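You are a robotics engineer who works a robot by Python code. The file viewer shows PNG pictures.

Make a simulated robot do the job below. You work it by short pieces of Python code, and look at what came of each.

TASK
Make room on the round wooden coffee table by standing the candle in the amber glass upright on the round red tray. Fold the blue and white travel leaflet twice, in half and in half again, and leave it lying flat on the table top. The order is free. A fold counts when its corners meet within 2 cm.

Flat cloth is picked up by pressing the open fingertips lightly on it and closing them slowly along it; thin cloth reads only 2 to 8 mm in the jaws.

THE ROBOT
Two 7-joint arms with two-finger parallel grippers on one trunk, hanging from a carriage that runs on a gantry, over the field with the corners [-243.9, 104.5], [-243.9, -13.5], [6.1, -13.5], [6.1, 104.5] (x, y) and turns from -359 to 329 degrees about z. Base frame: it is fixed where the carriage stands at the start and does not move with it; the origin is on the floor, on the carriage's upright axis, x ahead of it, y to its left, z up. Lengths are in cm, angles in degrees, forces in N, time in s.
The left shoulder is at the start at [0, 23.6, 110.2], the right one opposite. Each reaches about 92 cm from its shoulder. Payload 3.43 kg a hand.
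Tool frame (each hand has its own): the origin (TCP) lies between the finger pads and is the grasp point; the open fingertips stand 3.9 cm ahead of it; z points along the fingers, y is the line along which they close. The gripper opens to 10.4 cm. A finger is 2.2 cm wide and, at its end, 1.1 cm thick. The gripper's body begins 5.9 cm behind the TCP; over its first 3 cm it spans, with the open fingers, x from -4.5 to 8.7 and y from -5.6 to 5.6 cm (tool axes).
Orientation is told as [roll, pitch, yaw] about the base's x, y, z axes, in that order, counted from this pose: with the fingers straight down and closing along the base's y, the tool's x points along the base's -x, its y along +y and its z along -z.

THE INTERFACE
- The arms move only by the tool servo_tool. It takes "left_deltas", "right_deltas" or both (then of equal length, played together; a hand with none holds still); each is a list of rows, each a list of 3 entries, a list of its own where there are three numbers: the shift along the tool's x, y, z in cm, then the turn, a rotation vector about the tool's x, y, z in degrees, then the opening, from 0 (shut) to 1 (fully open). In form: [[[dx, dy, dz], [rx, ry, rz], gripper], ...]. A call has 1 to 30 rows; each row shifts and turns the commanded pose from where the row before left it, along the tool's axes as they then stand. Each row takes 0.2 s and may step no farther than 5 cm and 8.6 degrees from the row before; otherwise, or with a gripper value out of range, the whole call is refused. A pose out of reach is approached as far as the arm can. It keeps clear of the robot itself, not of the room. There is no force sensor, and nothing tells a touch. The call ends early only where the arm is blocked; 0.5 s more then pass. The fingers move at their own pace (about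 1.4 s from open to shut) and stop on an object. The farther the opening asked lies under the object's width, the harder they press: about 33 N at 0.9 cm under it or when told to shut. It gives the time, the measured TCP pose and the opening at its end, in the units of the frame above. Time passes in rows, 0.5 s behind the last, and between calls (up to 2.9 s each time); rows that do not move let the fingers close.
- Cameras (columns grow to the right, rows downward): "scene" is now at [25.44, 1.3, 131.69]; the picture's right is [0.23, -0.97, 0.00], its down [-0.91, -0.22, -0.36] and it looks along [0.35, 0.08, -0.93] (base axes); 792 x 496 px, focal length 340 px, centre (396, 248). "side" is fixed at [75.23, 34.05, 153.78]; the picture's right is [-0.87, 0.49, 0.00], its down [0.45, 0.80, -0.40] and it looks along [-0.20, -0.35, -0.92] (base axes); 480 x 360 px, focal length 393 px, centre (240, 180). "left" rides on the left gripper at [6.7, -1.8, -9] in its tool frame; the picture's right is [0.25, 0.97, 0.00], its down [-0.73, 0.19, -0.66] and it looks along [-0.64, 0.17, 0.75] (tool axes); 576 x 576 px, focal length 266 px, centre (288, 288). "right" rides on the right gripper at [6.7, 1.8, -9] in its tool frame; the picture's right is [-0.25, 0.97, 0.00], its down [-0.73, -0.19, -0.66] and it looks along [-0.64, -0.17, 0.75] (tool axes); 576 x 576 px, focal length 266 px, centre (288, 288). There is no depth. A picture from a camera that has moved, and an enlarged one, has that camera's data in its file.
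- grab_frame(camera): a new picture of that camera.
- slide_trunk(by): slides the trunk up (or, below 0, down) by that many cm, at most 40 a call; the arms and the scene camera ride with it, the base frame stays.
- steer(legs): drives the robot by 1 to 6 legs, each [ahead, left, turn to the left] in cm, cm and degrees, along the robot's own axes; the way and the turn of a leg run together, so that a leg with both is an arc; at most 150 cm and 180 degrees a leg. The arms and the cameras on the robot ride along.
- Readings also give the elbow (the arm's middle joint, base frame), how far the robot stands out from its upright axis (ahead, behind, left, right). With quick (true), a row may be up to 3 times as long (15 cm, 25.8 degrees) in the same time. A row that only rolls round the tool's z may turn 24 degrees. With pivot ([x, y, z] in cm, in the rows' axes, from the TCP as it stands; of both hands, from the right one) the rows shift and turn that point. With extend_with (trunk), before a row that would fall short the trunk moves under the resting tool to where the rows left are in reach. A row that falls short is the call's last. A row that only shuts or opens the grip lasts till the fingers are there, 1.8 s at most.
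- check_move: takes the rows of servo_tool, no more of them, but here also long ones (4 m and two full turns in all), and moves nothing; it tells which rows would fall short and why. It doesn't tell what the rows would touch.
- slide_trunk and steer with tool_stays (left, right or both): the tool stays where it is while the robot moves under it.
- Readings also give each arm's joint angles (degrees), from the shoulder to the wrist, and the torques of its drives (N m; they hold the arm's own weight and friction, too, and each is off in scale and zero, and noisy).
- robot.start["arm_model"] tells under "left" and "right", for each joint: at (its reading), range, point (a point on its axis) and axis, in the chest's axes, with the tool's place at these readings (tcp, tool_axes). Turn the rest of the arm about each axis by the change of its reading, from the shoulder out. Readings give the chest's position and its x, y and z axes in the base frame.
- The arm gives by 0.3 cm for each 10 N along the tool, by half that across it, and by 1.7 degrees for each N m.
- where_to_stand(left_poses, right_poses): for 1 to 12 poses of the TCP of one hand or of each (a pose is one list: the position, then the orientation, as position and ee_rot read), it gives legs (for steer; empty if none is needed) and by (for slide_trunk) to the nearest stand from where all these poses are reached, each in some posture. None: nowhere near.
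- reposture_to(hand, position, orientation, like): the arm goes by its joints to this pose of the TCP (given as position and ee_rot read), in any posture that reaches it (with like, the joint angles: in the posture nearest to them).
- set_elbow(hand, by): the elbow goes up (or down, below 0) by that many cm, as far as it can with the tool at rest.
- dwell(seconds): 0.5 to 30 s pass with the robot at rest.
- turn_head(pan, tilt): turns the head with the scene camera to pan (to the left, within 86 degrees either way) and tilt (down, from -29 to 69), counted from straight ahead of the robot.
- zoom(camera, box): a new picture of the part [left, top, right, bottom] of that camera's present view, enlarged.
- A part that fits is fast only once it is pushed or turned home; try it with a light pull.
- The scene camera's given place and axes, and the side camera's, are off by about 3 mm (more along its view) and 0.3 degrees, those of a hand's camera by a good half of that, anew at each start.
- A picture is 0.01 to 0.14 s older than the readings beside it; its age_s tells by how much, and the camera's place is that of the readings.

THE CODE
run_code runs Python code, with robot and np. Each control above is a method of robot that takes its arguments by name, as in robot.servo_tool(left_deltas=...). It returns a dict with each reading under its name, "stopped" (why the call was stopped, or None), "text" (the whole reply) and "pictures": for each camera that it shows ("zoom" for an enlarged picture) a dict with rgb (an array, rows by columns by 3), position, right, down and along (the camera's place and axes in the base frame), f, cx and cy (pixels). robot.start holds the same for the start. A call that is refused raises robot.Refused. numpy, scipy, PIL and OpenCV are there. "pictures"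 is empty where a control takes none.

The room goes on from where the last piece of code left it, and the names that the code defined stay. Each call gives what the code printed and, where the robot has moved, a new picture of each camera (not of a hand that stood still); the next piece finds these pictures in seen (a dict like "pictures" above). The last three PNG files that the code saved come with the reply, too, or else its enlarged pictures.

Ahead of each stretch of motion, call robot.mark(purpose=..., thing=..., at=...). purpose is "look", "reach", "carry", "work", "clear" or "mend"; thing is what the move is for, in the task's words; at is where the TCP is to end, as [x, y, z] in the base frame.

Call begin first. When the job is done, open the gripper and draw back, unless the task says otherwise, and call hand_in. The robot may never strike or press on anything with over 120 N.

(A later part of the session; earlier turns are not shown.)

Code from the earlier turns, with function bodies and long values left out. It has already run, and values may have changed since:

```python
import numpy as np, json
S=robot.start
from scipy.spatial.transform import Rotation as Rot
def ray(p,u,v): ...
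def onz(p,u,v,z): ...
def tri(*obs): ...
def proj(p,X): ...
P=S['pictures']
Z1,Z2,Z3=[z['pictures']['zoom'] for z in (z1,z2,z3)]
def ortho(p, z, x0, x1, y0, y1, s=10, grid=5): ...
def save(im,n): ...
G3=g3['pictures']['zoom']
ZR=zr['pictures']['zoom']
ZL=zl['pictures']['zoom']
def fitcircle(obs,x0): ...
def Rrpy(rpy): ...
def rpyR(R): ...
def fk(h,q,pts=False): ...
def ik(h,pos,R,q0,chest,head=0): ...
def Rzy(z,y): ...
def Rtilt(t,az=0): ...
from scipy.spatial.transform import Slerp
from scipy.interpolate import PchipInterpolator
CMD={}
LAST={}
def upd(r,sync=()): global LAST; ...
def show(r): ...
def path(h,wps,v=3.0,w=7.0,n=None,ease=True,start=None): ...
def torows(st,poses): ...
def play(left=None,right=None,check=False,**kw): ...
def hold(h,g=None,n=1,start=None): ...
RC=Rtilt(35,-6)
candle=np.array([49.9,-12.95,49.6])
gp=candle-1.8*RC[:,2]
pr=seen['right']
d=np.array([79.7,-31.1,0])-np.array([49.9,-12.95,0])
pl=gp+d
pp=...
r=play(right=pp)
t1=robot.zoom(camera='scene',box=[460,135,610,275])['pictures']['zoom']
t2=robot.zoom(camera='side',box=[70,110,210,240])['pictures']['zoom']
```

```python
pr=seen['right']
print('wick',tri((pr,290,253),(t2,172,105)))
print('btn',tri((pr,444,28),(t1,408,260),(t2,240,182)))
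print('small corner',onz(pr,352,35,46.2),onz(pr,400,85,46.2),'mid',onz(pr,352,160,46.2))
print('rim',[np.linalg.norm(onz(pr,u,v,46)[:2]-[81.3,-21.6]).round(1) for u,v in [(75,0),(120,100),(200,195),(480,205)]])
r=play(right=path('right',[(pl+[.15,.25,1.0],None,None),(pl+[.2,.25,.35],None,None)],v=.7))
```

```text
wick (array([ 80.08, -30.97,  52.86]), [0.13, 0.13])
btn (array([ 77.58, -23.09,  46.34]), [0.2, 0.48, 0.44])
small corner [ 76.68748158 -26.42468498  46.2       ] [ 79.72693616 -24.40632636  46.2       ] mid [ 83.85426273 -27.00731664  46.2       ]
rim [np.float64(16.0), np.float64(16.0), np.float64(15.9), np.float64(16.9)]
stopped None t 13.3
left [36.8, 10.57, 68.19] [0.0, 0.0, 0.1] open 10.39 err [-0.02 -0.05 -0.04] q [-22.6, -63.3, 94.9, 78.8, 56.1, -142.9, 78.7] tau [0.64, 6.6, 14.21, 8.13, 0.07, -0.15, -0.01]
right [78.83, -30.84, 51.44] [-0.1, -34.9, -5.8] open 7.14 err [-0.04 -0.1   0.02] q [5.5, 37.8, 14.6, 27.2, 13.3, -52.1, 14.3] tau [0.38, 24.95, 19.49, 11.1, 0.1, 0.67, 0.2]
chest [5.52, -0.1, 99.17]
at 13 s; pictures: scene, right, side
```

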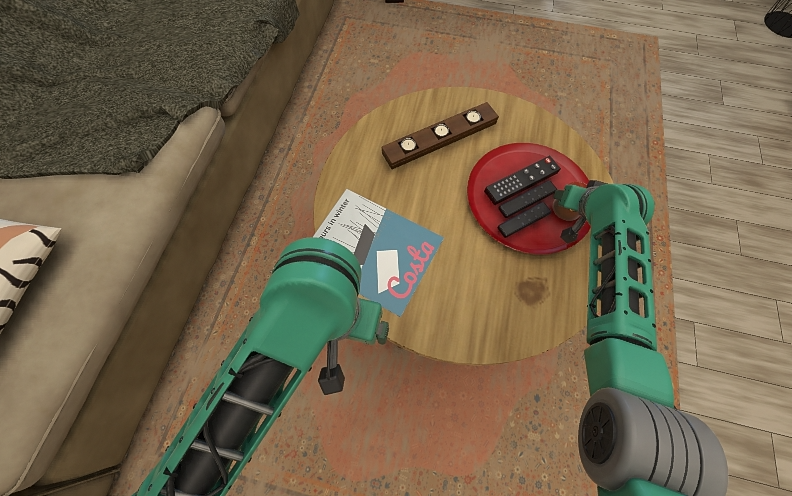

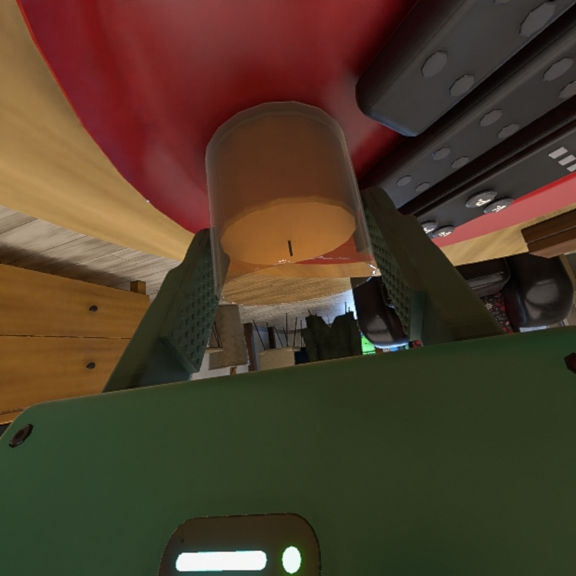

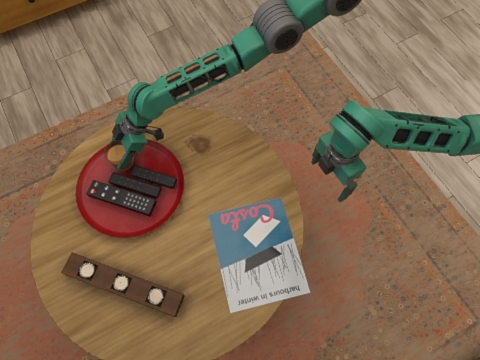

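```python
r=play(right=path('right',[(pl+[.2,.25,.05],None,None)],v=.7))
```

```text
stopped None t 13.9
left [36.84, 10.55, 68.19] [0.0, 0.0, 0.1] open 10.39 err [ 0.02 -0.07 -0.04] q [-22.6, -63.3, 94.9, 78.8, 56.1, -142.9, 78.7] tau [0.47, 6.94, 13.09, 9.33, -0.04, -0.01, -0.06]
right [78.88, -30.85, 51.41] [0.0, -35.0, -5.8] open 7.14 err [ 0.01 -0.11  0.29] q [5.5, 37.9, 14.5, 27.1, 13.3, -51.9, 14.2] tau [0.48, 22.16, 16.86, 9.24, 0.13, 0.25, 0.19]
chest [5.55, -0.12, 99.19]
at 14 s; pictures: scene, side
```

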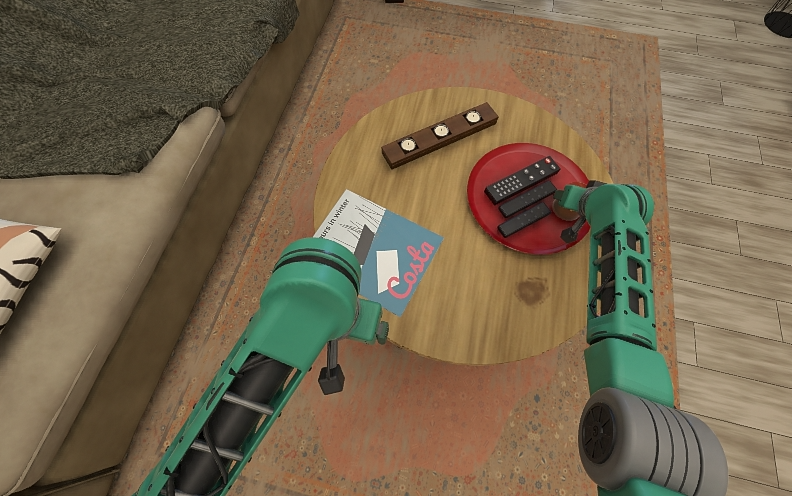

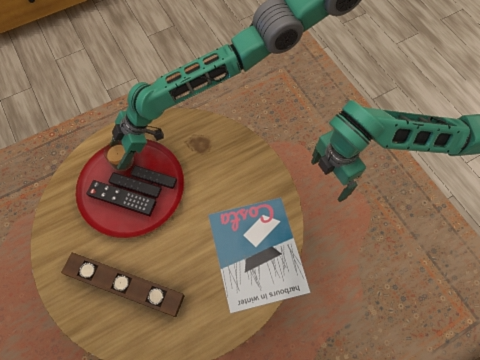

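```python
sc0=P['scene'];sc1=seen['scene']
print('sofa corner',tri((sc0,243,124),(sc1,222,113)),[onz(sc0,u,v,44).round(1) for u,v in [(243,124),(170,280),(75,445)]],[onz(sc0,u,v,0).round(1) for u,v in [(345,10),(250,215),(160,420)]])
A=np.array([44.0,3.45,44.4]);B=np.array([65.1,-2.3,44.4]);C=np.array([72.7,24.7,44.4]);D=np.array([51.6,30.65,44.4])
u=((D-A)+(C-B));u/=np.linalg.norm(u);k=np.array([0,0,1.]);v=np.cross(u,k)
print(u,v,np.degrees(np.arctan2(v[1],v[0])))
def Rroll(th,u,v,side=-1):
    # sheet direction e (toward the held edge) turned by th from u toward k
    e=np.cos(np.radians(th))*u+np.sin(np.radians(th))*k
    x=side*e;return np.stack([x,np.cross(v,x),v],1)
def flap(th,L,c):
    t=np.radians(max(th,1e-3));st=L/2-c/2
    return L/2-c/2+c/t*np.sin(t)+st*np.cos(t), c/t*(1-np.cos(t))+st*np.sin(t)
ch=np.array(LAST['chest position'])
for side in (-1,1):
    q=np.array(LAST['left_joint angles'])
    pp=path('left',[(D-1.3*u-7*v,Rroll(0,u,v,side),1)])
    for p_,R_,g in pp: q,e=ik('left',p_,R_,q,ch)
    print(side,'pre',q.round(),round(e,2))
    for th in range(0,181,20):
        a,h=flap(th,28.1,13);R=Rroll(th,u,v,side);e=side*R[:,0]
        q,er=ik('left',A+a*u+h*k-1.3*e-.4*v,R,q,ch);print(th,round(a,1),round(h,1),q.round(),round(er,2),(fk('left',q,1)[2][3]+ch).round())
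```

```text
sofa corner (array([95.8 , 74.52, 34.36]), [0.06, 0.06]) [array([88.8, 67.3, 44. ]), array([35.6, 65.8, 44. ]), array([-4.8, 68.6, 44. ])] [array([210.2,  75.7,   0. ]), array([75.4, 78.1,  0. ]), array([-6.2, 78. ,  0. ])]
[0.27002526 0.96285324 0.        ] [ 0.96285324 -0.27002526  0.        ] -15.665770109717464
-1 pre [ 37. -30.  24.  62. 133. -70. -21.] 0.0
0 28.1 0.0 [ 25. -22.  22.  57. 138. -59. -29.] 0.0 [ 4. 22. 68.]
20 27.4 4.8 [ 24. -30.  26.  68. 132. -54. -43.] 0.0 [ 1. 21. 69.]
40 25.3 9.2 [ 21. -36.  28.  78. 128. -48. -60.] 0.0 [-2. 21. 70.]
60 22.1 12.7 [ 16. -42.  28.  87. 126. -41. -80.] 0.0 [-5. 21. 70.]
80 18.0 15.1 [   8.  -45.   25.   95.  128.  -32. -105.] 0.0 [-7. 22. 71.]
100 13.6 16.2 [  -2.  -44.   19.  102.  138.  -21. -139.] 0.0 [-9. 24. 71.]
120 9.2 15.8 [ -10.  -29.  -13.  120.  149.  -14. -172.] 1.04 [-10.  26.  70.]
140 5.2 14.2 [ -14.  -28.  -13.  122.  126.   -9. -172.] 4.0 [-9. 27. 70.]
160 2.0 11.6 [ -31.  -24.  -14.  113.   39.   25. -119.] 0.01 [-6. 31. 69.]
180 0.0 8.3 [ -36.  -21.  -16.  107.   40.   32. -142.] 0.0 [-4. 31. 69.]
1 pre [ 37. -29.  21.  64. -86.  70. -60.] 0.0
0 28.1 0.0 [ 25. -21.  20.  59. -74.  59. -60.] 0.0 [ 3. 22. 68.]
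20 27.4 4.8 [ 24. -28.  23.  70. -77.  54. -71.] 0.0 [ 1. 21. 68.]
40 25.3 9.2 [ 21. -35.  24.  80. -78.  48. -84.] 0.0 [-2. 20. 69.]
60 22.1 12.7 [  16.  -40.   24.   89.  -76.   41. -100.] 0.0 [-5. 20. 70.]
80 18.0 15.1 [   8.  -43.   21.   97.  -69.   31. -120.] 0.0 [-8. 22. 71.]
100 13.6 16.2 [  -2.  -42.   15.  105.  -53.   21. -149.] 0.0 [-9. 24. 71.]
120 9.2 15.8 [  -9.  -28.  -13.  121.  -45.   14. -172.] 1.38 [-10.  26.  70.]
140 5.2 14.2 [ -15.  -28.  -13.  123.  -61.    6. -172.] 4.1 [-9. 27. 70.]
160 2.0 11.6 [ -31.  -24.  -15.  113. -129.  -25. -106.] 0.01 [-6. 31. 69.]
180 0.0 8.3 [ -36.  -21.  -16.  107. -124.  -32. -126.] 0.0 [-4. 31. 69.]
at 14 s; pictures: none, as the robot has not moved
```

```python
def trace(h,poses,q,ch,head=0):
    out=[]
    for p_,R_,g in poses:
        q,e=ik(h,p_,R_,q,ch,head);out.append(np.r_[q,e])
    return np.array(out)
def foldposes(side,ths,c=15):
    o=[]
    for th in ths:
        a,h=flap(th,28.1,c);R=Rroll(th,u,v,side);e=side*R[:,0]
        o.append([A+a*u+h*k-1.3*e-.4*v,R,0])
    o.append([A+1.3*u+2.6*k-.4*v,R,0]);return o
np.set_printoptions(linewidth=200,suppress=True)
for ch in ([5.5,0,105],[5.5,12,99],[5.5,12,104],[5.5,12,108],[5.5,20,104],[5.5,-10,102]):
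  for side,q0 in ((1,[0,-20,30,55,138,-60,150]),(-1,[0,-20,30,55,-75,60,120])):
    T=trace('left',foldposes(side,range(0,181,10)),np.array(q0,float),np.array(ch))
    print(ch,side,'start',T[0,:7].round(),'end',T[-1,:7].round(),'min|q6|',np.abs(T[:,5]).min().round(),'q5',T[:,4].min().round(),T[:,4].max().round(),'err',T[:,7].max().round(2))
```

```text
[5.5, 0, 105] 1 start [ 25.  -9.  16.  39. 147. -67. 142.] end [-15. -15. -13.  86. 164. -34. -60.] min|q6| 21.0 q5 137.0 164.0 err 7.55
[5.5, 0, 105] -1 start [ 25.  -9.  16.  39. -69.  67. 105.] end [ -36.  -22.   12.   61.   18.   50. -127.] min|q6| 24.0 q5 -71.0 28.0 err 0.0
[5.5, 12, 99] 1 start [ -1. -22.  12.  68. 164. -40. 123.] end [-30. -12. -13.  96. 164. -14. -67.] min|q6| 3.0 q5 159.0 164.0 err 12.0
[5.5, 12, 99] -1 start [ -1. -29.  27.  58. -36.  42. 100.] end [ -55.  -29.   51.   34.   39.   58. -148.] min|q6| 18.0 q5 -37.0 50.0 err 0.0
[5.5, 12, 104] 1 start [  1.  -4. -13.  69. 164. -48. 124.] end [-29.  -8. -13.  87. 164. -20. -64.] min|q6| 9.0 q5 164.0 164.0 err 12.82
[5.5, 12, 104] -1 start [ -1. -18.  20.  45. -35.  52.  92.] end [ -55.  -15.   34.   31.   34.   63. -143.] min|q6| 25.0 q5 -35.0 46.0 err 0.0
[5.5, 12, 108] 1 start [  4.   2. -13.  56. 164. -55. 126.] end [-28.  -5. -13.  79. 164. -25. -62.] min|q6| 15.0 q5 164.0 164.0 err 13.58
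[5.5, 12, 108] -1 start [ -1.  -4.  10.  33. -35.  62.  85.] end [ -55.   -0.   16.   26.   29.   69. -139.] min|q6| 31.0 q5 -35.0 41.0 err 0.0
[5.5, 20, 104] 1 start [ -8.  -5. -13.  73. 164. -39. 121.] end [-36.  -1. -13.  82. 164. -14. -66.] min|q6| 4.0 q5 164.0 164.0 err 15.88
[5.5, 20, 104] -1 start [-19. -16.  23.  40.  -9.  50.  73.] end [ -62.    6.   26.   13.   36.   71. -145.] min|q6| 34.0 q5 -9.0 48.0 err 0.0
[5.5, -10, 102] 1 start [ 41.  -5.  19.  38. 134. -77. 157.] end [ -4. -20. -13.  91. 164. -40. -58.] min|q6| 28.0 q5 121.0 164.0 err 1.74
[5.5, -10, 102] -1 start [ 41.  -5.  18.  38. -89.  76. 115.] end [-10. -27.   2.  81. -21.  41. -92.] min|q6| 29.0 q5 -93.0 -21.0 err 0.0
at 14 s; pictures: none, as the robot has not moved
```

```python
def Rlean(t,d):
    # fingers lean toward horizontal direction d, closing line horizontal and square to d
    return Rtilt(t,np.degrees(np.arctan2(d[1],d[0])))
M1=(A+D)/2;M2=(B+C)/2
for ch,hd in (([5.5,6,104],20),([5.5,6,104],15),([5.5,10,104],12),([5.5,12,103],15),([5.5,14,104],10)):
    ch=np.array(ch)
    T=trace('left',foldposes(-1,range(0,181,10)),np.array([0,-20,30,55,-75,60,120.]),ch,hd)
    print(ch,hd,'start',T[0,:7].round(),'end',T[-1,:7].round(),'min|q6|',np.abs(T[:,5]).min().round(),'err',T[:,7].max().round(2))
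    Rh=Rlean(30,u);Rv=Rlean(0,u)
    for n,p_,R_ in (('hold',(A+B)/2+u*1.5-3.9*Rh[:,2],Rh),('near',M1+4*v-u+4*k,Rv),('far',M2-4*v-u+4*k,Rv)):
        q,e=ik('right',p_,R_,np.array([-20,0,30,50,30,-100,-20.]),ch,hd);print('   ',n,q.round(),round(e,2))
```

```text
[  5.5   6.  104. ] 20 start [ -8.   4.  10.  32. -53.  59. 100.] end [ -54.   -7.   12.   49.   18.   46. -126.] min|q6| 17.0 err 0.0
    hold [ 11. -20.  32.  73.  54. -87. -46.] 0.0
    near [ -20.   -1.   35.   52.   32. -103.   -2.] 0.0
    far [ -8.  29.  17.  32.  28. -93. -18.] 0.0
[  5.5   6.  104. ] 15 start [ -3.  -2.  13.  36. -53.  58. 101.] end [ -52.  -12.   17.   48.   21.   48. -129.] min|q6| 18.0 err 0.0
    hold [  6. -16.  31.  69.  53. -86. -46.] 0.0
    near [ -24.    4.   33.   48.   32. -102.   -4.] 0.0
    far [-13.  40.   9.  26.  26. -89. -20.] 0.0
[  5.5  10.  104. ] 12 start [ -8.  -7.  16.  39. -42.  54.  96.] end [ -57.  -11.   26.   36.   27.   55. -136.] min|q6| 20.0 err 0.0
    hold [  8. -15.  31.  68.  56. -90. -49.] 0.0
    near [ -22.    1.   34.   51.   32. -103.   -8.] 0.0
    far [-12.  36.  11.  28.  27. -90. -24.] 0.0
[  5.5  12.  103. ] 15 start [-14.  -7.  17.  39. -38.  50.  95.] end [ -60.   -9.   30.   31.   28.   55. -137.] min|q6| 19.0 err 0.0
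    hold [ 14. -18.  33.  71.  57. -93. -50.] 0.0
    near [ -18.   -6.   37.   57.   34. -106.   -8.] 0.0
    far [ -8.  25.  21.  35.  29. -97. -22.] 0.0
[  5.5  14.  104. ] 10 start [-14.  -9.  17.  39. -30.  51.  89.] end [ -61.   -5.   29.   24.   30.   61. -139.] min|q6| 24.0 err 0.0
    hold [ 11. -13.  31.  66.  57. -93. -53.] 0.0
    near [ -20.   -3.   35.   54.   33. -104.  -12.] 0.0
    far [-10.  33.  14.  30.  27. -92. -27.] 0.0
at 14 s; pictures: none, as the robot has not moved
```

```python
robot.mark(purpose='clear',thing='candle in the amber glass',at=[48.2,-25.8,58])
p0=CMD['right'][0].copy();st=[p0,RC,.95]
Rh=Rlean(30,u);Rm=Rot.from_euler('z',-10,degrees=True).as_matrix()
pp=hold('right',g=.95)+path('right',[(p0-6*RC[:,2]+[0,0,1],RC,.95),(np.array([48.2,-25.8,57.]),Rm@Rh,.77)],v=3.5,w=7.5,start=st)
r=play(right=pp)
robot.mark(purpose='reach',thing='travel leaflet',at=[52,-4,62])
r=robot.steer(legs=[[0.4,14,10]]);upd(r,('left','right'));show(r)
r=robot.slide_trunk(by=4.8);upd(r,('left','right'));show(r);print(r['text'])
```

```text
stopped None t 17.9
left [36.79, 10.56, 68.18] [0.0, 0.0, 0.1] open 10.39 err [-0.03 -0.06 -0.05] q [-22.6, -63.3, 94.9, 78.8, 56.2, -142.9, 78.7] tau [-0.07, 6.52, 13.47, 8.75, -0.09, 0.03, -0.08]
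right [48.0, -25.82, 56.97] [-0.5, -30.0, 64.4] open 8.05 err [-0.2  -0.02 -0.03] q [17.5, -28.8, 51.8, 78.8, 69.5, -117.8, -37.5] tau [-0.03, 10.54, 15.55, 9.53, 0.64, 0.26, 0.19]
chest [5.52, -0.11, 99.18]
stopped None t 19.9
left [33.66, 29.51, 68.18] [0.1, 0.0, 10.0] open 10.39 err [0. 0. 0.] q [-22.6, -63.3, 94.9, 78.8, 56.1, -142.9, 78.7] tau [0.41, 7.38, 13.98, 8.73, -0.1, -0.11, 0.06]
right [51.06, -4.47, 57.0] [-0.3, -29.9, 74.4] open 8.05 err [0. 0. 0.] q [17.4, -28.7, 51.8, 78.7, 69.5, -118.0, -37.3] tau [0.45, 9.64, 15.29, 9.67, 0.77, 0.25, 0.13]
chest [4.71, 13.79, 99.19]
stopped None t 21.2
left [33.61, 29.53, 72.84] [0.1, 0.0, 10.0] open 10.39 err [0. 0. 0.] q [-22.6, -63.6, 95.2, 78.7, 56.1, -142.8, 78.7] tau [0.92, 5.96, 13.68, 9.04, 0.09, -0.08, 0.03]
right [51.18, -4.38, 61.78] [-0.3, -29.9, 74.3] open 8.05 err [0. 0. 0.] q [17.5, -28.9, 52.2, 78.5, 69.6, -118.0, -37.3] tau [-0.03, 9.45, 15.24, 10.08, 0.69, 0.22, 0.23]
chest [4.75, 13.75, 103.82]
time: 21.2
left_position: [33.61, 29.53, 72.84]
left_ee_rot: [0.1, 0.0, 10.0]
left_opening: 10.39
left_joint angles: [-22.6, -63.6, 95.2, 78.7, 56.1, -142.8, 78.7]
left_joint torques: [0.92, 5.96, 13.68, 9.04, 0.09, -0.08, 0.03]
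left_elbow: [-1.84, 37.77, 84.83]
right_position: [51.18, -4.38, 61.78]
right_ee_rot: [-0.3, -29.9, 74.3]
right_opening: 8.05
right_joint angles: [17.5, -28.9, 52.2, 78.5, 69.6, -118.0, -37.3]
right_joint torques: [-0.03, 9.45, 15.24, 10.08, 0.69, 0.22, 0.23]
right_elbow: [10.77, -9.69, 76.22]
trunk travel left (down, up): [-5.3, 58.7]
robot x, y, heading: [4.99, 13.82, 9.8]
stands out: [48.3, 22.0, 36.7, 41.8]
chest position: [4.75, 13.75, 103.82]
chest axes: [[0.9851, 0.1717, -0.0001], [-0.1717, 0.9851, 0.0001], [0.0001, -0.0001, 1.0]]
head pan, tilt: [13.5, 68.8]
at 21 s; pictures: scene, right, left, side
```

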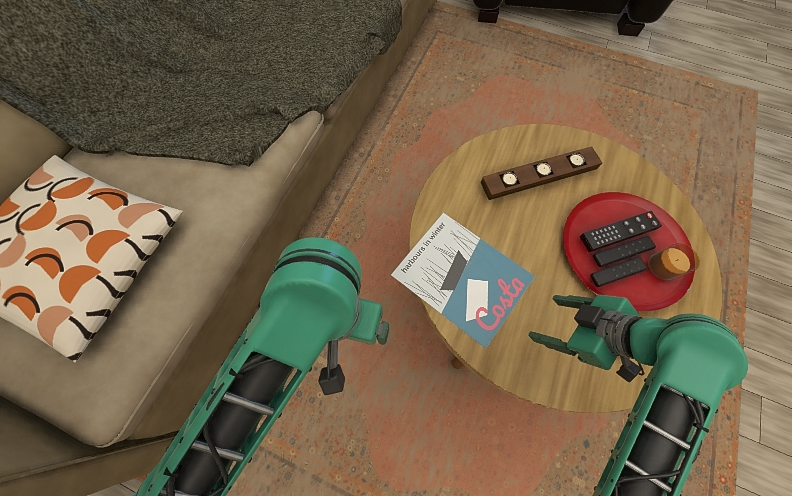

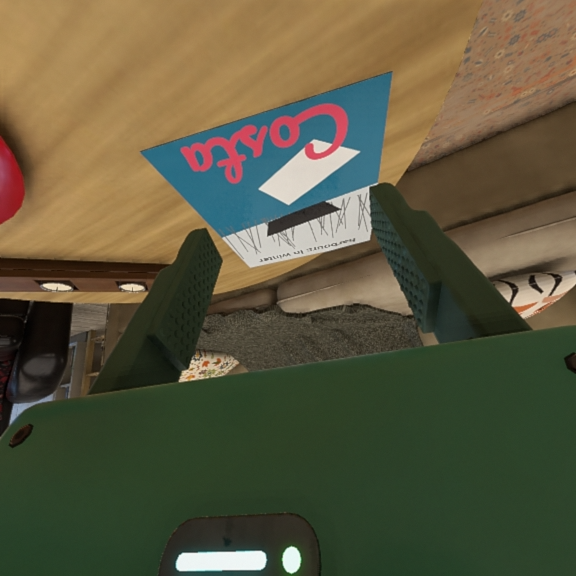

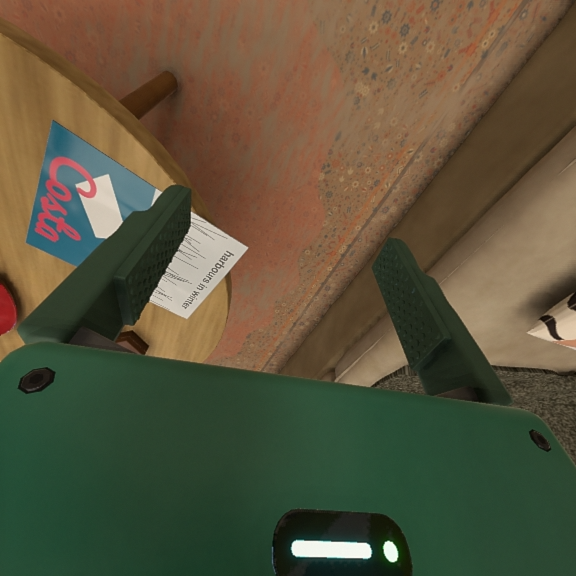

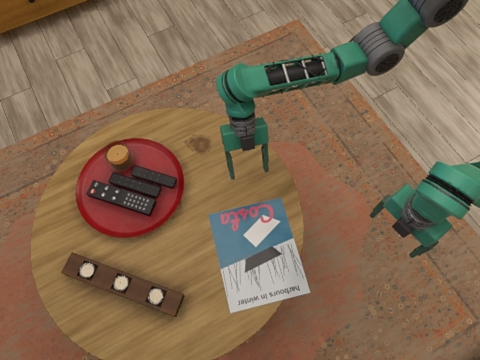

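```python
pr=seen['right'];pl_=seen['left'];sc=seen['scene']
a1=robot.zoom(camera='scene',box=[380,200,550,360])['pictures']['zoom']
a2=robot.zoom(camera='left',box=[10,100,260,350])['pictures']['zoom']
a3=robot.zoom(camera='right',box=[130,40,410,320])['pictures']['zoom']
print('A',tri((pr,392,71),(pl_,53,121),(Z1,294,46),(ZL,160,74)))
print('B',tri((pr,140,151),(pl_,26,242),(Z1,108,89),(ZL,54,315)))
print('C',tri((pr,250,267),(pl_,186,319),(Z1,164,342),(ZL,359,434)))
print('D',tri((pl_,248,247),(Z1,369,290),(ZL,517,260),(sc,391,273.5)))
ch=np.array(LAST['chest position']);hd=9.85
Rl0=Rroll(0,u,v,-1)
pre=D-1.3*u-8*v+6*k
q0=np.array(LAST['left_joint angles']);q1,e=ik('left',pre,Rl0,np.array([-14,-15,20,45,-30,51,89.]),ch,hd);print(q1.round(),e)
Rc=Rot.from_euler('z',hd,degrees=True).as_matrix()
for t in np.linspace(0,1,9):
    T,Ax=fk('left',q0+(q1-q0)*t);print(round(t,2),(Rc@T+ch).round(1),(Rc@Ax[:,2]).round(2))
```

```text
A (array([44.  ,  3.58, 44.49]), [0.27, 0.23, 0.13, 0.05])
B (array([65.34, -2.37, 44.45]), [0.15, 0.06, 0.16, 0.14])
C (array([72.92, 24.7 , 44.59]), [0.09, 0.12, 0.09, 0.02])
D (array([51.66, 30.64, 44.07]), [0.03, 0.19, 0.03, 0.24])
[ -9. -35.  30.  63. -40.  43. 103.] 0.0009084195974081722
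0.0 [33.7 29.5 72.9] [-0. -0. -1.]
0.12 [36.4 28.7 67. ] [ 0.1  -0.08 -0.99]
0.25 [40.  29.4 61.6] [ 0.27 -0.1  -0.96]
0.38 [43.6 31.3 57.3] [ 0.47 -0.06 -0.88]
0.5 [46.5 33.5 54.2] [ 0.65 -0.01 -0.76]
0.62 [48.2 35.1 52.3] [ 0.81  0.01 -0.59]
0.75 [48.4 35.3 51.3] [ 0.92 -0.02 -0.39]
0.88 [46.9 34.  50.8] [ 0.97 -0.13 -0.19]
1.0 [43.5 31.6 50.4] [ 0.96 -0.27  0.  ]
at 21 s; pictures: 036_zoom.png, 037_zoom.png, 038_zoom.png
```

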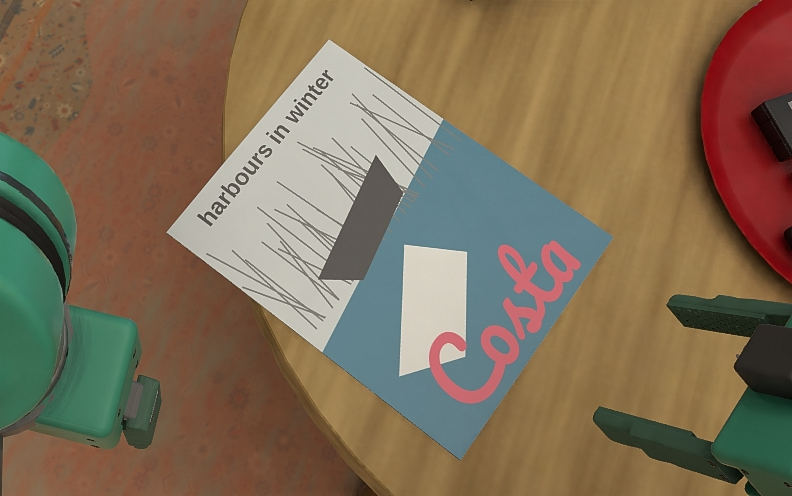

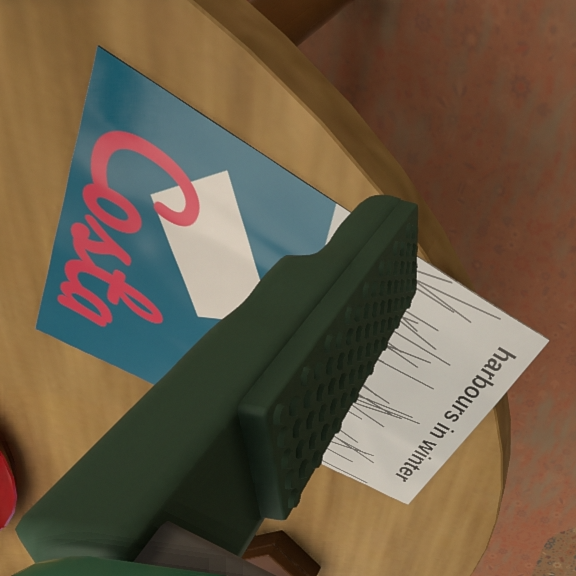

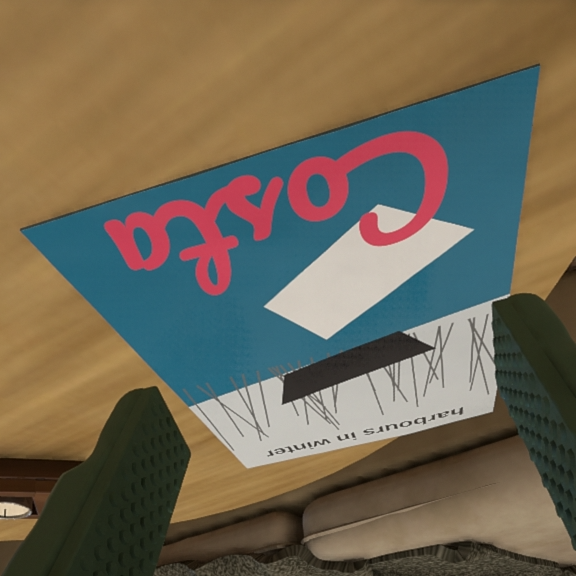

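```python
A=np.array([44.0,3.55,44.45]);B=np.array([65.25,-2.35,44.45]);C=np.array([72.85,24.7,44.45]);D=np.array([51.62,30.65,44.45])
u=((D-A)+(C-B));u/=np.linalg.norm(u);v=np.cross(u,k);M1=(A+D)/2;M2=(B+C)/2
Rl0=Rroll(0,u,v,-1);Rh=Rlean(30,u)
pre=D-1.3*u-11*v+3*k
q1,e=ik('left',pre,Rl0,np.array([-14,-15,20,45,-30,51,89.]),ch,hd);print(q1.round(),e)
for t in np.linspace(0,1,9):
    T,Ax=fk('left',q0+(q1-q0)*t);T=Rc@T+ch;Ax=Rc@Ax;print(round(t,2),T.round(1),[(T+Ax@np.array(o)).round(1) for o in ([0,3.7,3.9],[0,-3.7,3.9],[8.7,-1.8,-9])])
hp=A+12.3*v+1.9*u+.5*k-3.9*Rh[:,2]
robot.mark(purpose='reach',thing='travel leaflet',at=[float(x) for x in hp])
CMD['right'][2]=.77
pp=path('right',[(hp+[0,0,3]-.5*u,Rh,None),(hp+[0,0,.8],Rh,None)],v=3)
pp+=path('right',[(hp+[0,0,-.2],Rh,None)],v=.4,ease=False,start=pp[-1])
r=play(right=pp,left=hold('left',g=.5))
```

```text
[ -6. -34.  26.  60. -42.  49.  99.] 0.0008367523488551939
0.0 [33.7 29.5 72.9] [array([33. , 33.2, 69. ]), array([34.3, 25.9, 69. ]), array([25.4, 26.3, 81.9])]
0.12 [36.4 28.9 66.4] [array([35. , 31.7, 62.1]), array([38.6, 25.4, 63. ]), array([28.9, 23.7, 75.2])]
0.25 [40.  29.9 60.6] [array([38.5, 32. , 55.9]), array([43.6, 27. , 57.8]), array([33. , 23.1, 68.6])]
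0.38 [43.4 32.1 55.7] [array([42.4, 33.7, 50.7]), array([48.1, 30.1, 53.9]), array([36.7, 24.1, 62.8])]
0.5 [46.  34.6 52.2] [array([45.9, 35.9, 47. ]), array([51.2, 33.3, 51.5]), array([39.1, 25.8, 58.1])]
0.62 [47.2 36.3 50. ] [array([48.3, 37.4, 44.8]), array([52.5, 35.4, 50.6]), array([39.7, 27.2, 54.5])]
0.75 [46.9 36.4 48.7] [array([49.1, 37.2, 43.8]), array([51.9, 35.5, 50.5]), array([38.4, 27.7, 52. ])]
0.88 [44.7 34.9 47.9] [array([47.9, 35. , 43.6]), array([49.1, 33.9, 50.8]), array([35. , 27.3, 50.3])]
1.0 [40.7 32.4 47.4] [array([44.4, 31.3, 43.7]), array([44.4, 31.3, 51.1]), array([29.7, 26.4, 49.2])]
stopped None t 23.5
left [33.64, 29.5, 72.88] [0.1, -0.1, 10.0] open 5.24 err [ 0.03 -0.03  0.04] q [-22.6, -63.6, 95.2, 78.7, 55.9, -142.7, 78.6] tau [0.38, 7.08, 13.47, 9.08, -0.02, -0.01, -0.04]
right [55.9, 0.34, 48.73] [-0.1, -30.4, 74.5] open 7.96 err [0.07 0.17 0.6 ] q [10.9, -10.6, 35.2, 59.5, 57.5, -92.4, -52.7] tau [-0.65, 9.46, 10.0, 5.28, -0.58, 0.19, 0.04]
chest [4.76, 13.73, 103.85]
at 24 s; pictures: scene, right, left, side
```

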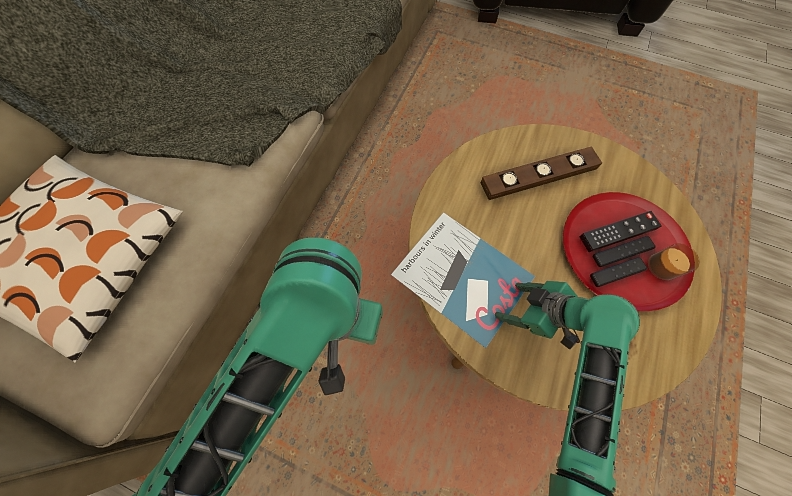

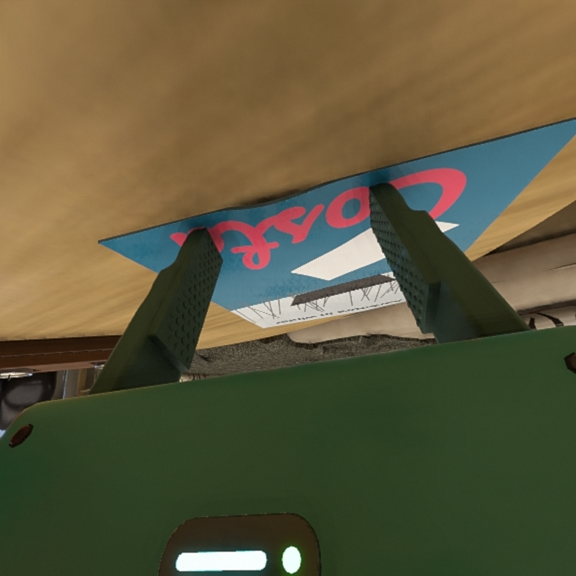

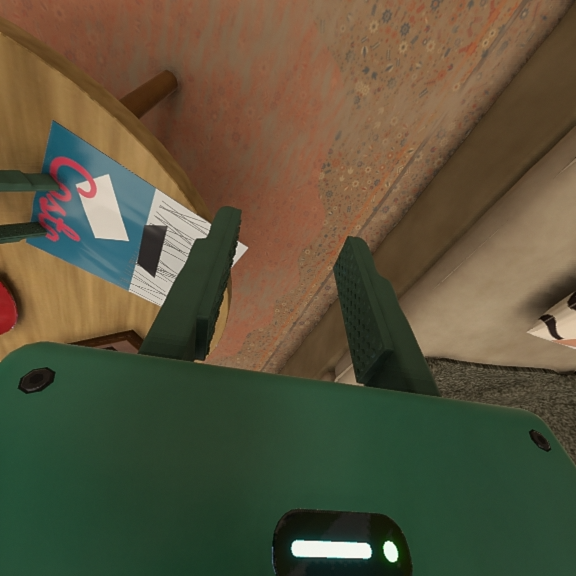

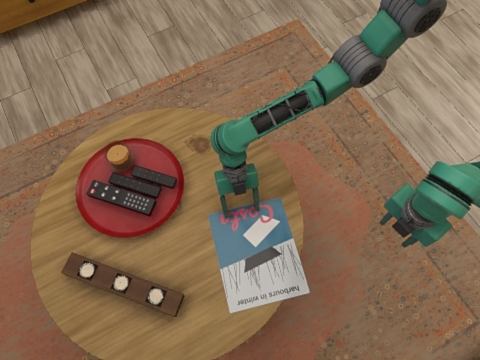

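```python
gD=D-1.3*u-.4*v-.2*k
robot.mark(purpose='reach',thing='travel leaflet',at=[float(x) for x in gD])
r=robot.reposture_to(hand='left',position=[float(x) for x in pre],orientation=[float(x) for x in rpyR(Rl0)],like=[float(x) for x in q1])
upd(r,('left',));show(r)
CMD['left'][2]=.5
r=play(left=path('left',[(gD-5.5*v,Rl0,.5)],v=2.5),right=path('right',[(CMD['right'][0]+[0,0,.2],None,None)]))
```

```text
stopped None t 28.2
left [40.92, 32.55, 47.54] [-90.1, 0.0, 74.1] open 5.24 err [0. 0. 0.] q [-6.2, -35.6, 28.8, 58.0, -42.6, 49.7, 99.7] tau [1.13, 3.4, 6.5, 7.25, 0.22, 1.04, 0.01]
right [56.37, 0.37, 48.8] [-0.3, -30.3, 74.3] open 7.96 err [0.54 0.2  0.67] q [10.8, -11.4, 37.4, 57.8, 57.4, -92.1, -52.9] tau [-0.31, 8.78, 10.42, 5.66, -0.2, -0.44, 0.07]
chest [4.93, 13.89, 103.57]
stopped None t 29.7
left [45.36, 30.81, 44.17] [-90.1, 0.0, 74.6] open 5.24 err [-0.23 -0.18 -0.08] q [-11.1, -19.8, 22.0, 45.1, -34.1, 52.0, 91.1] tau [0.35, 7.21, 8.43, 7.33, 0.27, 0.92, -0.01]
right [55.99, 0.18, 48.65] [-0.1, -30.2, 74.2] open 8.01 err [0.16 0.01 0.32] q [10.8, -11.7, 37.6, 58.1, 57.4, -92.3, -52.7] tau [1.08, 10.25, 11.75, 6.67, -0.29, -0.03, 0.12]
chest [4.75, 13.65, 103.74]
at 30 s; pictures: scene, left, side
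```

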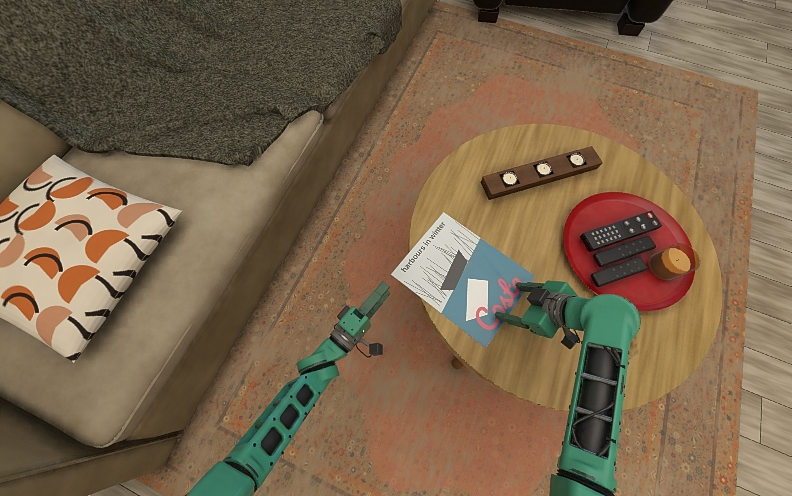

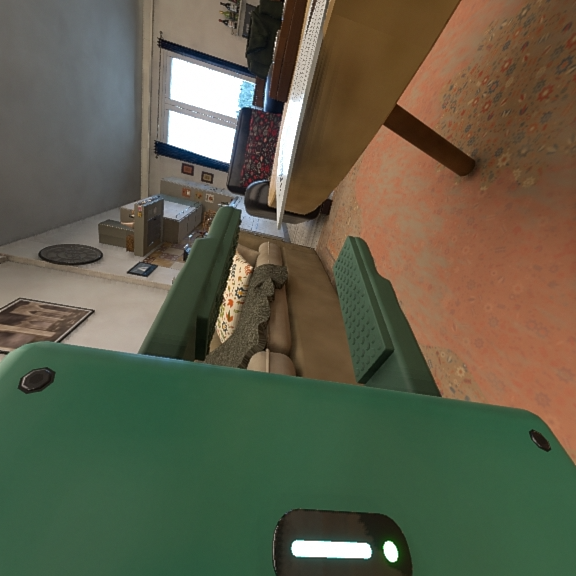

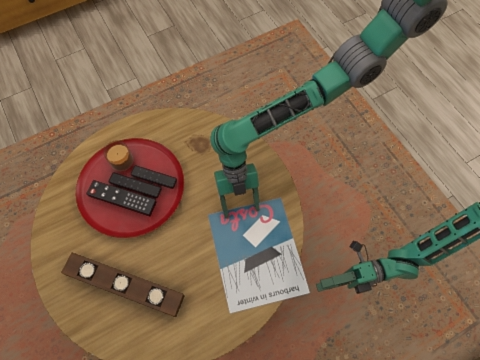

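```python
pl_=seen['left']
print('D',tri((pl_,280,228),(Z1,369,290),(seen['scene'],391,273.5)))
gD=D-1.3*u-.3*v+0*k
pp=path('left',[(gD,Rl0,.3)],v=2)
r=play(left=pp+hold('left',g=0,start=pp[-1]))
b1=robot.zoom(camera='scene',box=[360,200,550,360])['pictures']['zoom']
```

```text
D (array([51.68, 30.58, 44.25]), [0.02, 0.25, 0.22])
stopped None t 32.2
left [50.83, 29.3, 44.32] [-89.7, 0.0, 74.7] open 0.16 err [-0.15 -0.18 -0.13] q [-13.9, -9.2, 19.3, 37.9, -29.9, 49.8, 89.3] tau [0.58, 10.42, 9.69, 6.52, 0.17, 0.96, -0.05]
right [56.01, 0.18, 48.65] [-0.1, -30.2, 74.2] open 8.01 err [0.18 0.01 0.32] q [10.8, -11.7, 37.5, 58.0, 57.4, -92.3, -52.7] tau [0.6, 9.66, 11.42, 6.88, -0.3, -0.11, 0.09]
chest [4.75, 13.65, 103.74]
at 32 s; pictures: scene, left, side, 045_zoom.png
```

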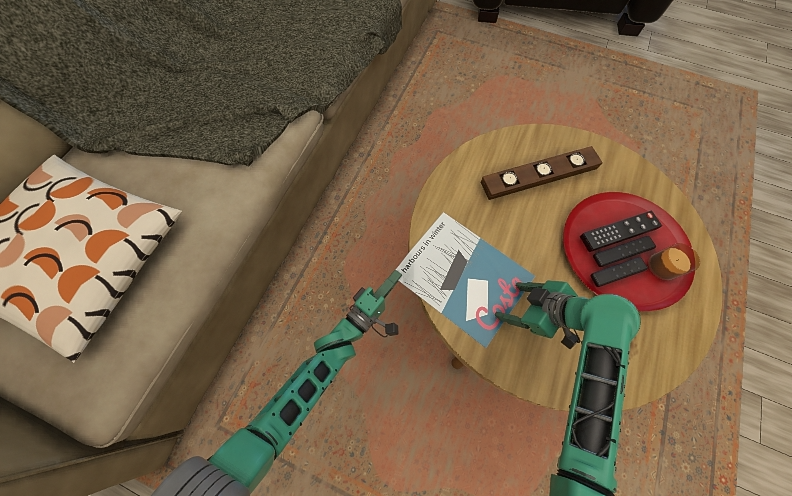

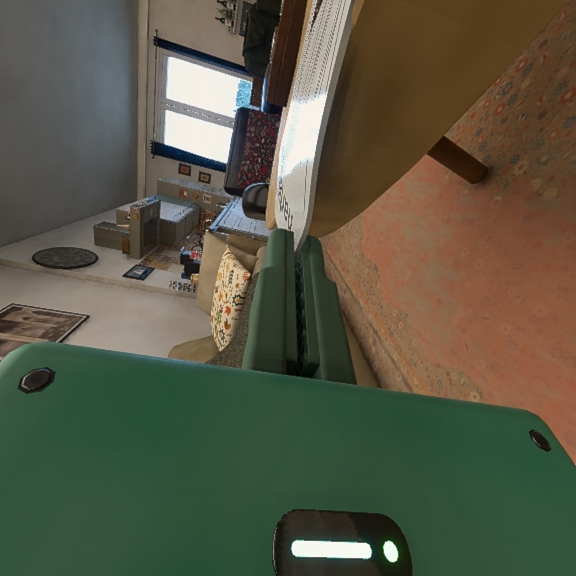

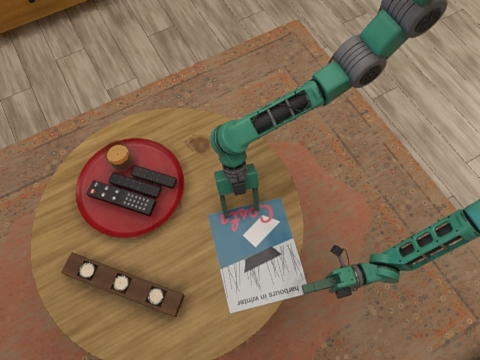

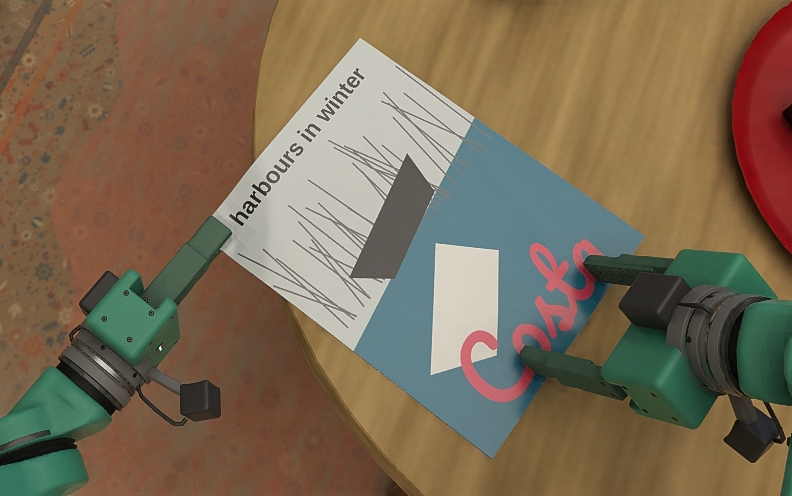

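```python
L1=float((D-A)@u);print(L1,(D-A)@v)
def fpose(th,c=15):
    a,h=flap(th,L1,c);R=Rroll(th,u,v,-1);e=-R[:,0]
    return [A+a*u+h*k-1.3*e-.3*v,R,0]
robot.mark(purpose='work',thing='travel leaflet',at=[float(x) for x in A+1.3*u+2.6*k-.3*v])
ths=[2,6]+list(np.arange(12,97,6))+[100]
pp=[fpose(t) for t in ths]
play(left=pp,check=True)
r=play(left=pp)
b1=robot.zoom(camera='scene',box=[360,200,550,360])['pictures']['zoom']
b2=robot.zoom(camera='side',box=[180,170,360,320])['pictures']['zoom']
b3=robot.grab_frame(camera='right')['pictures']['right'];save(b3['rgb'],'r.png');save(b1['rgb'],'s.png');save(b2['rgb'],'d.png')
```

```text
28.15092168663733 0.0028623088871819746
every row is in reach
stopped None t 36.2
left [47.4, 17.11, 59.57] [88.2, -80.3, -103.4] open 0.16 err [-0.13 -0.12 -0.16] q [-38.7, -37.9, 42.4, 67.2, 31.4, 25.9, -52.1] tau [0.08, 7.75, 11.22, 9.46, -0.36, 0.63, 0.02]
right [56.01, 0.18, 48.65] [-0.1, -30.2, 74.2] open 8.01 err [0.18 0.01 0.32] q [10.8, -11.7, 37.5, 58.0, 57.4, -92.3, -52.7] tau [0.6, 9.87, 11.39, 6.52, -0.28, -0.08, 0.13]
chest [4.75, 13.65, 103.74]
at 36 s; pictures: scene, left, side, r.png, s.png, d.png
```

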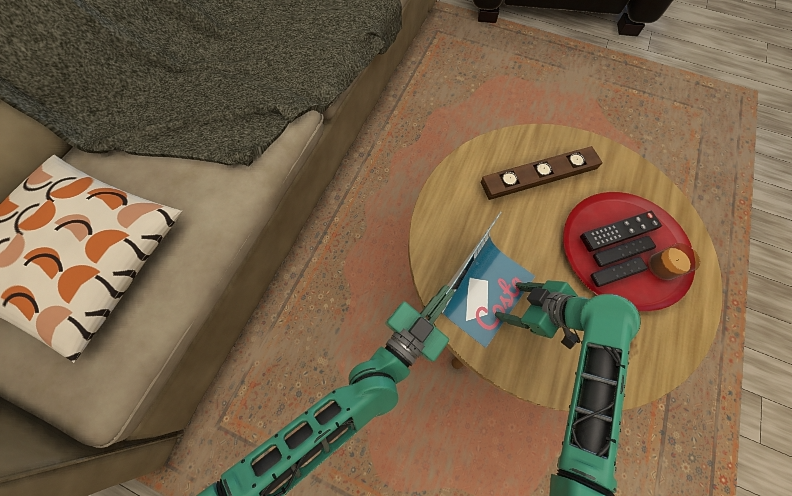

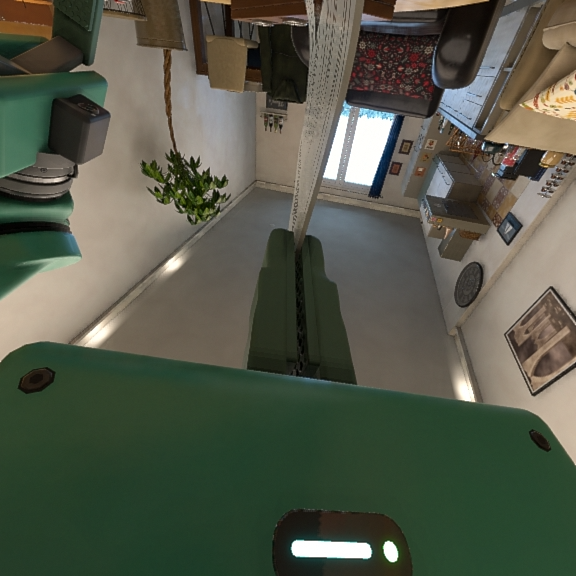

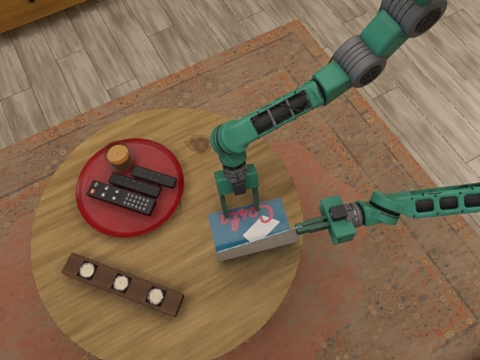

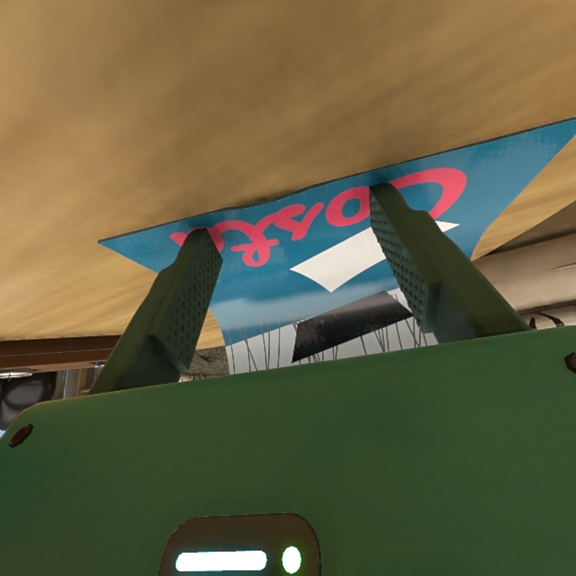

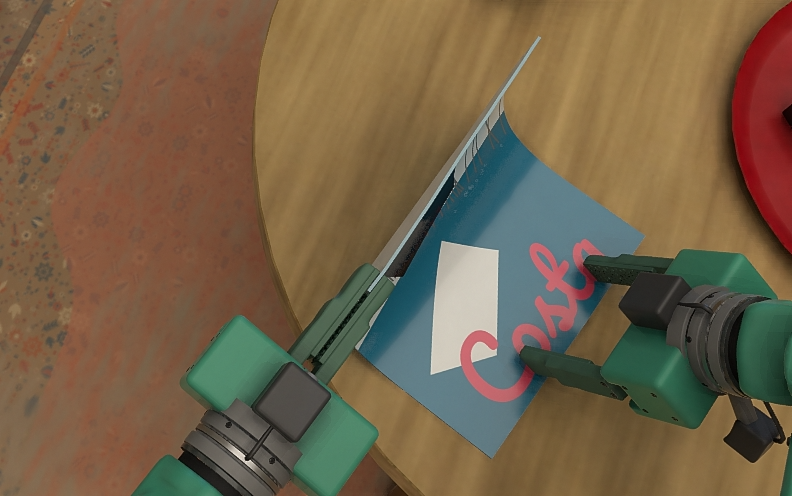

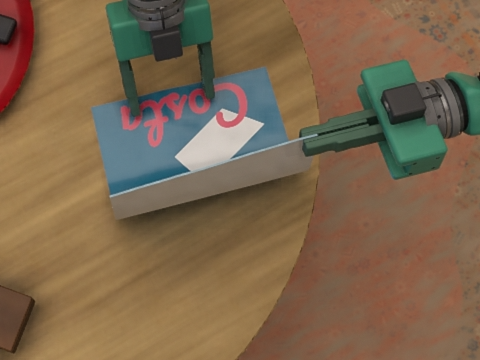

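```python
# table edge check
ed=[(a1,x,y) for x,y in [(224,130),(232,60),(243,10)]]+[(b1,x,y) for x,y in [(254,130),(262,220),(292,310),(365,435),(410,485)]]+[(b2,x,y) for x,y in [(319,130),(313,200),(290,270),(250,345),(305,40)]]
print([round(np.linalg.norm(onz(p,x,y,44.45)[:2]-[76.2,-6.2]),1) for p,x,y in ed])
def cpose(a,h,th):
    R=Rroll(th,u,v,-1);e=-R[:,0]
    return [A+a*u+h*k-1.3*e-.3*v,R,0]
print(flap(100,L1,15))
pp=path('left',[cpose(8.3,14.3,128),cpose(4.8,10.3,155),cpose(3.3,6.5,174),cpose(3.1,4.5,180)],v=1.6,w=6.5)
play(left=pp,check=True)
r=play(left=pp)
def looks(sb=[360,200,550,360],db=[180,150,360,300],hand=None):
    global b1,b2,b3
    b1=robot.zoom(camera='scene',box=sb)['pictures']['zoom']
    b2=robot.zoom(camera='side',box=db)['pictures']['zoom']
    if hand:
        b3=robot.grab_frame(camera=hand)['pictures'][hand];save(b3['rgb'],'r.png')
    save(b1['rgb'],'s.png');save(b2['rgb'],'d.png')
looks(hand='right')
```

```text
[np.float64(38.6), np.float64(38.5), np.float64(38.6), np.float64(38.6), np.float64(38.8), np.float64(38.8), np.float64(39.0), np.float64(39.0), np.float64(38.9), np.float64(38.8), np.float64(38.7), np.float64(39.2), np.float64(39.4)]
(np.float64(13.897443232460347), np.float64(16.562327900158706))
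every row is in reach
stopped None t 39.8
left [44.84, 7.8, 48.93] [90.0, -0.1, -105.5] open 0.13 err [-0.06 -0.07 -0.02] q [-55.0, -14.8, 35.9, 32.4, 29.6, 53.3, -137.7] tau [0.01, 10.27, 11.17, 7.19, -0.5, 0.47, -0.14]
right [56.01, 0.18, 48.65] [-0.1, -30.2, 74.2] open 8.01 err [0.18 0.01 0.32] q [10.8, -11.7, 37.5, 58.0, 57.4, -92.3, -52.7] tau [0.17, 9.93, 11.68, 6.72, -0.13, -0.06, 0.07]
chest [4.76, 13.65, 103.74]
at 40 s; pictures: scene, left, side, r.png, s.png, d.png
```

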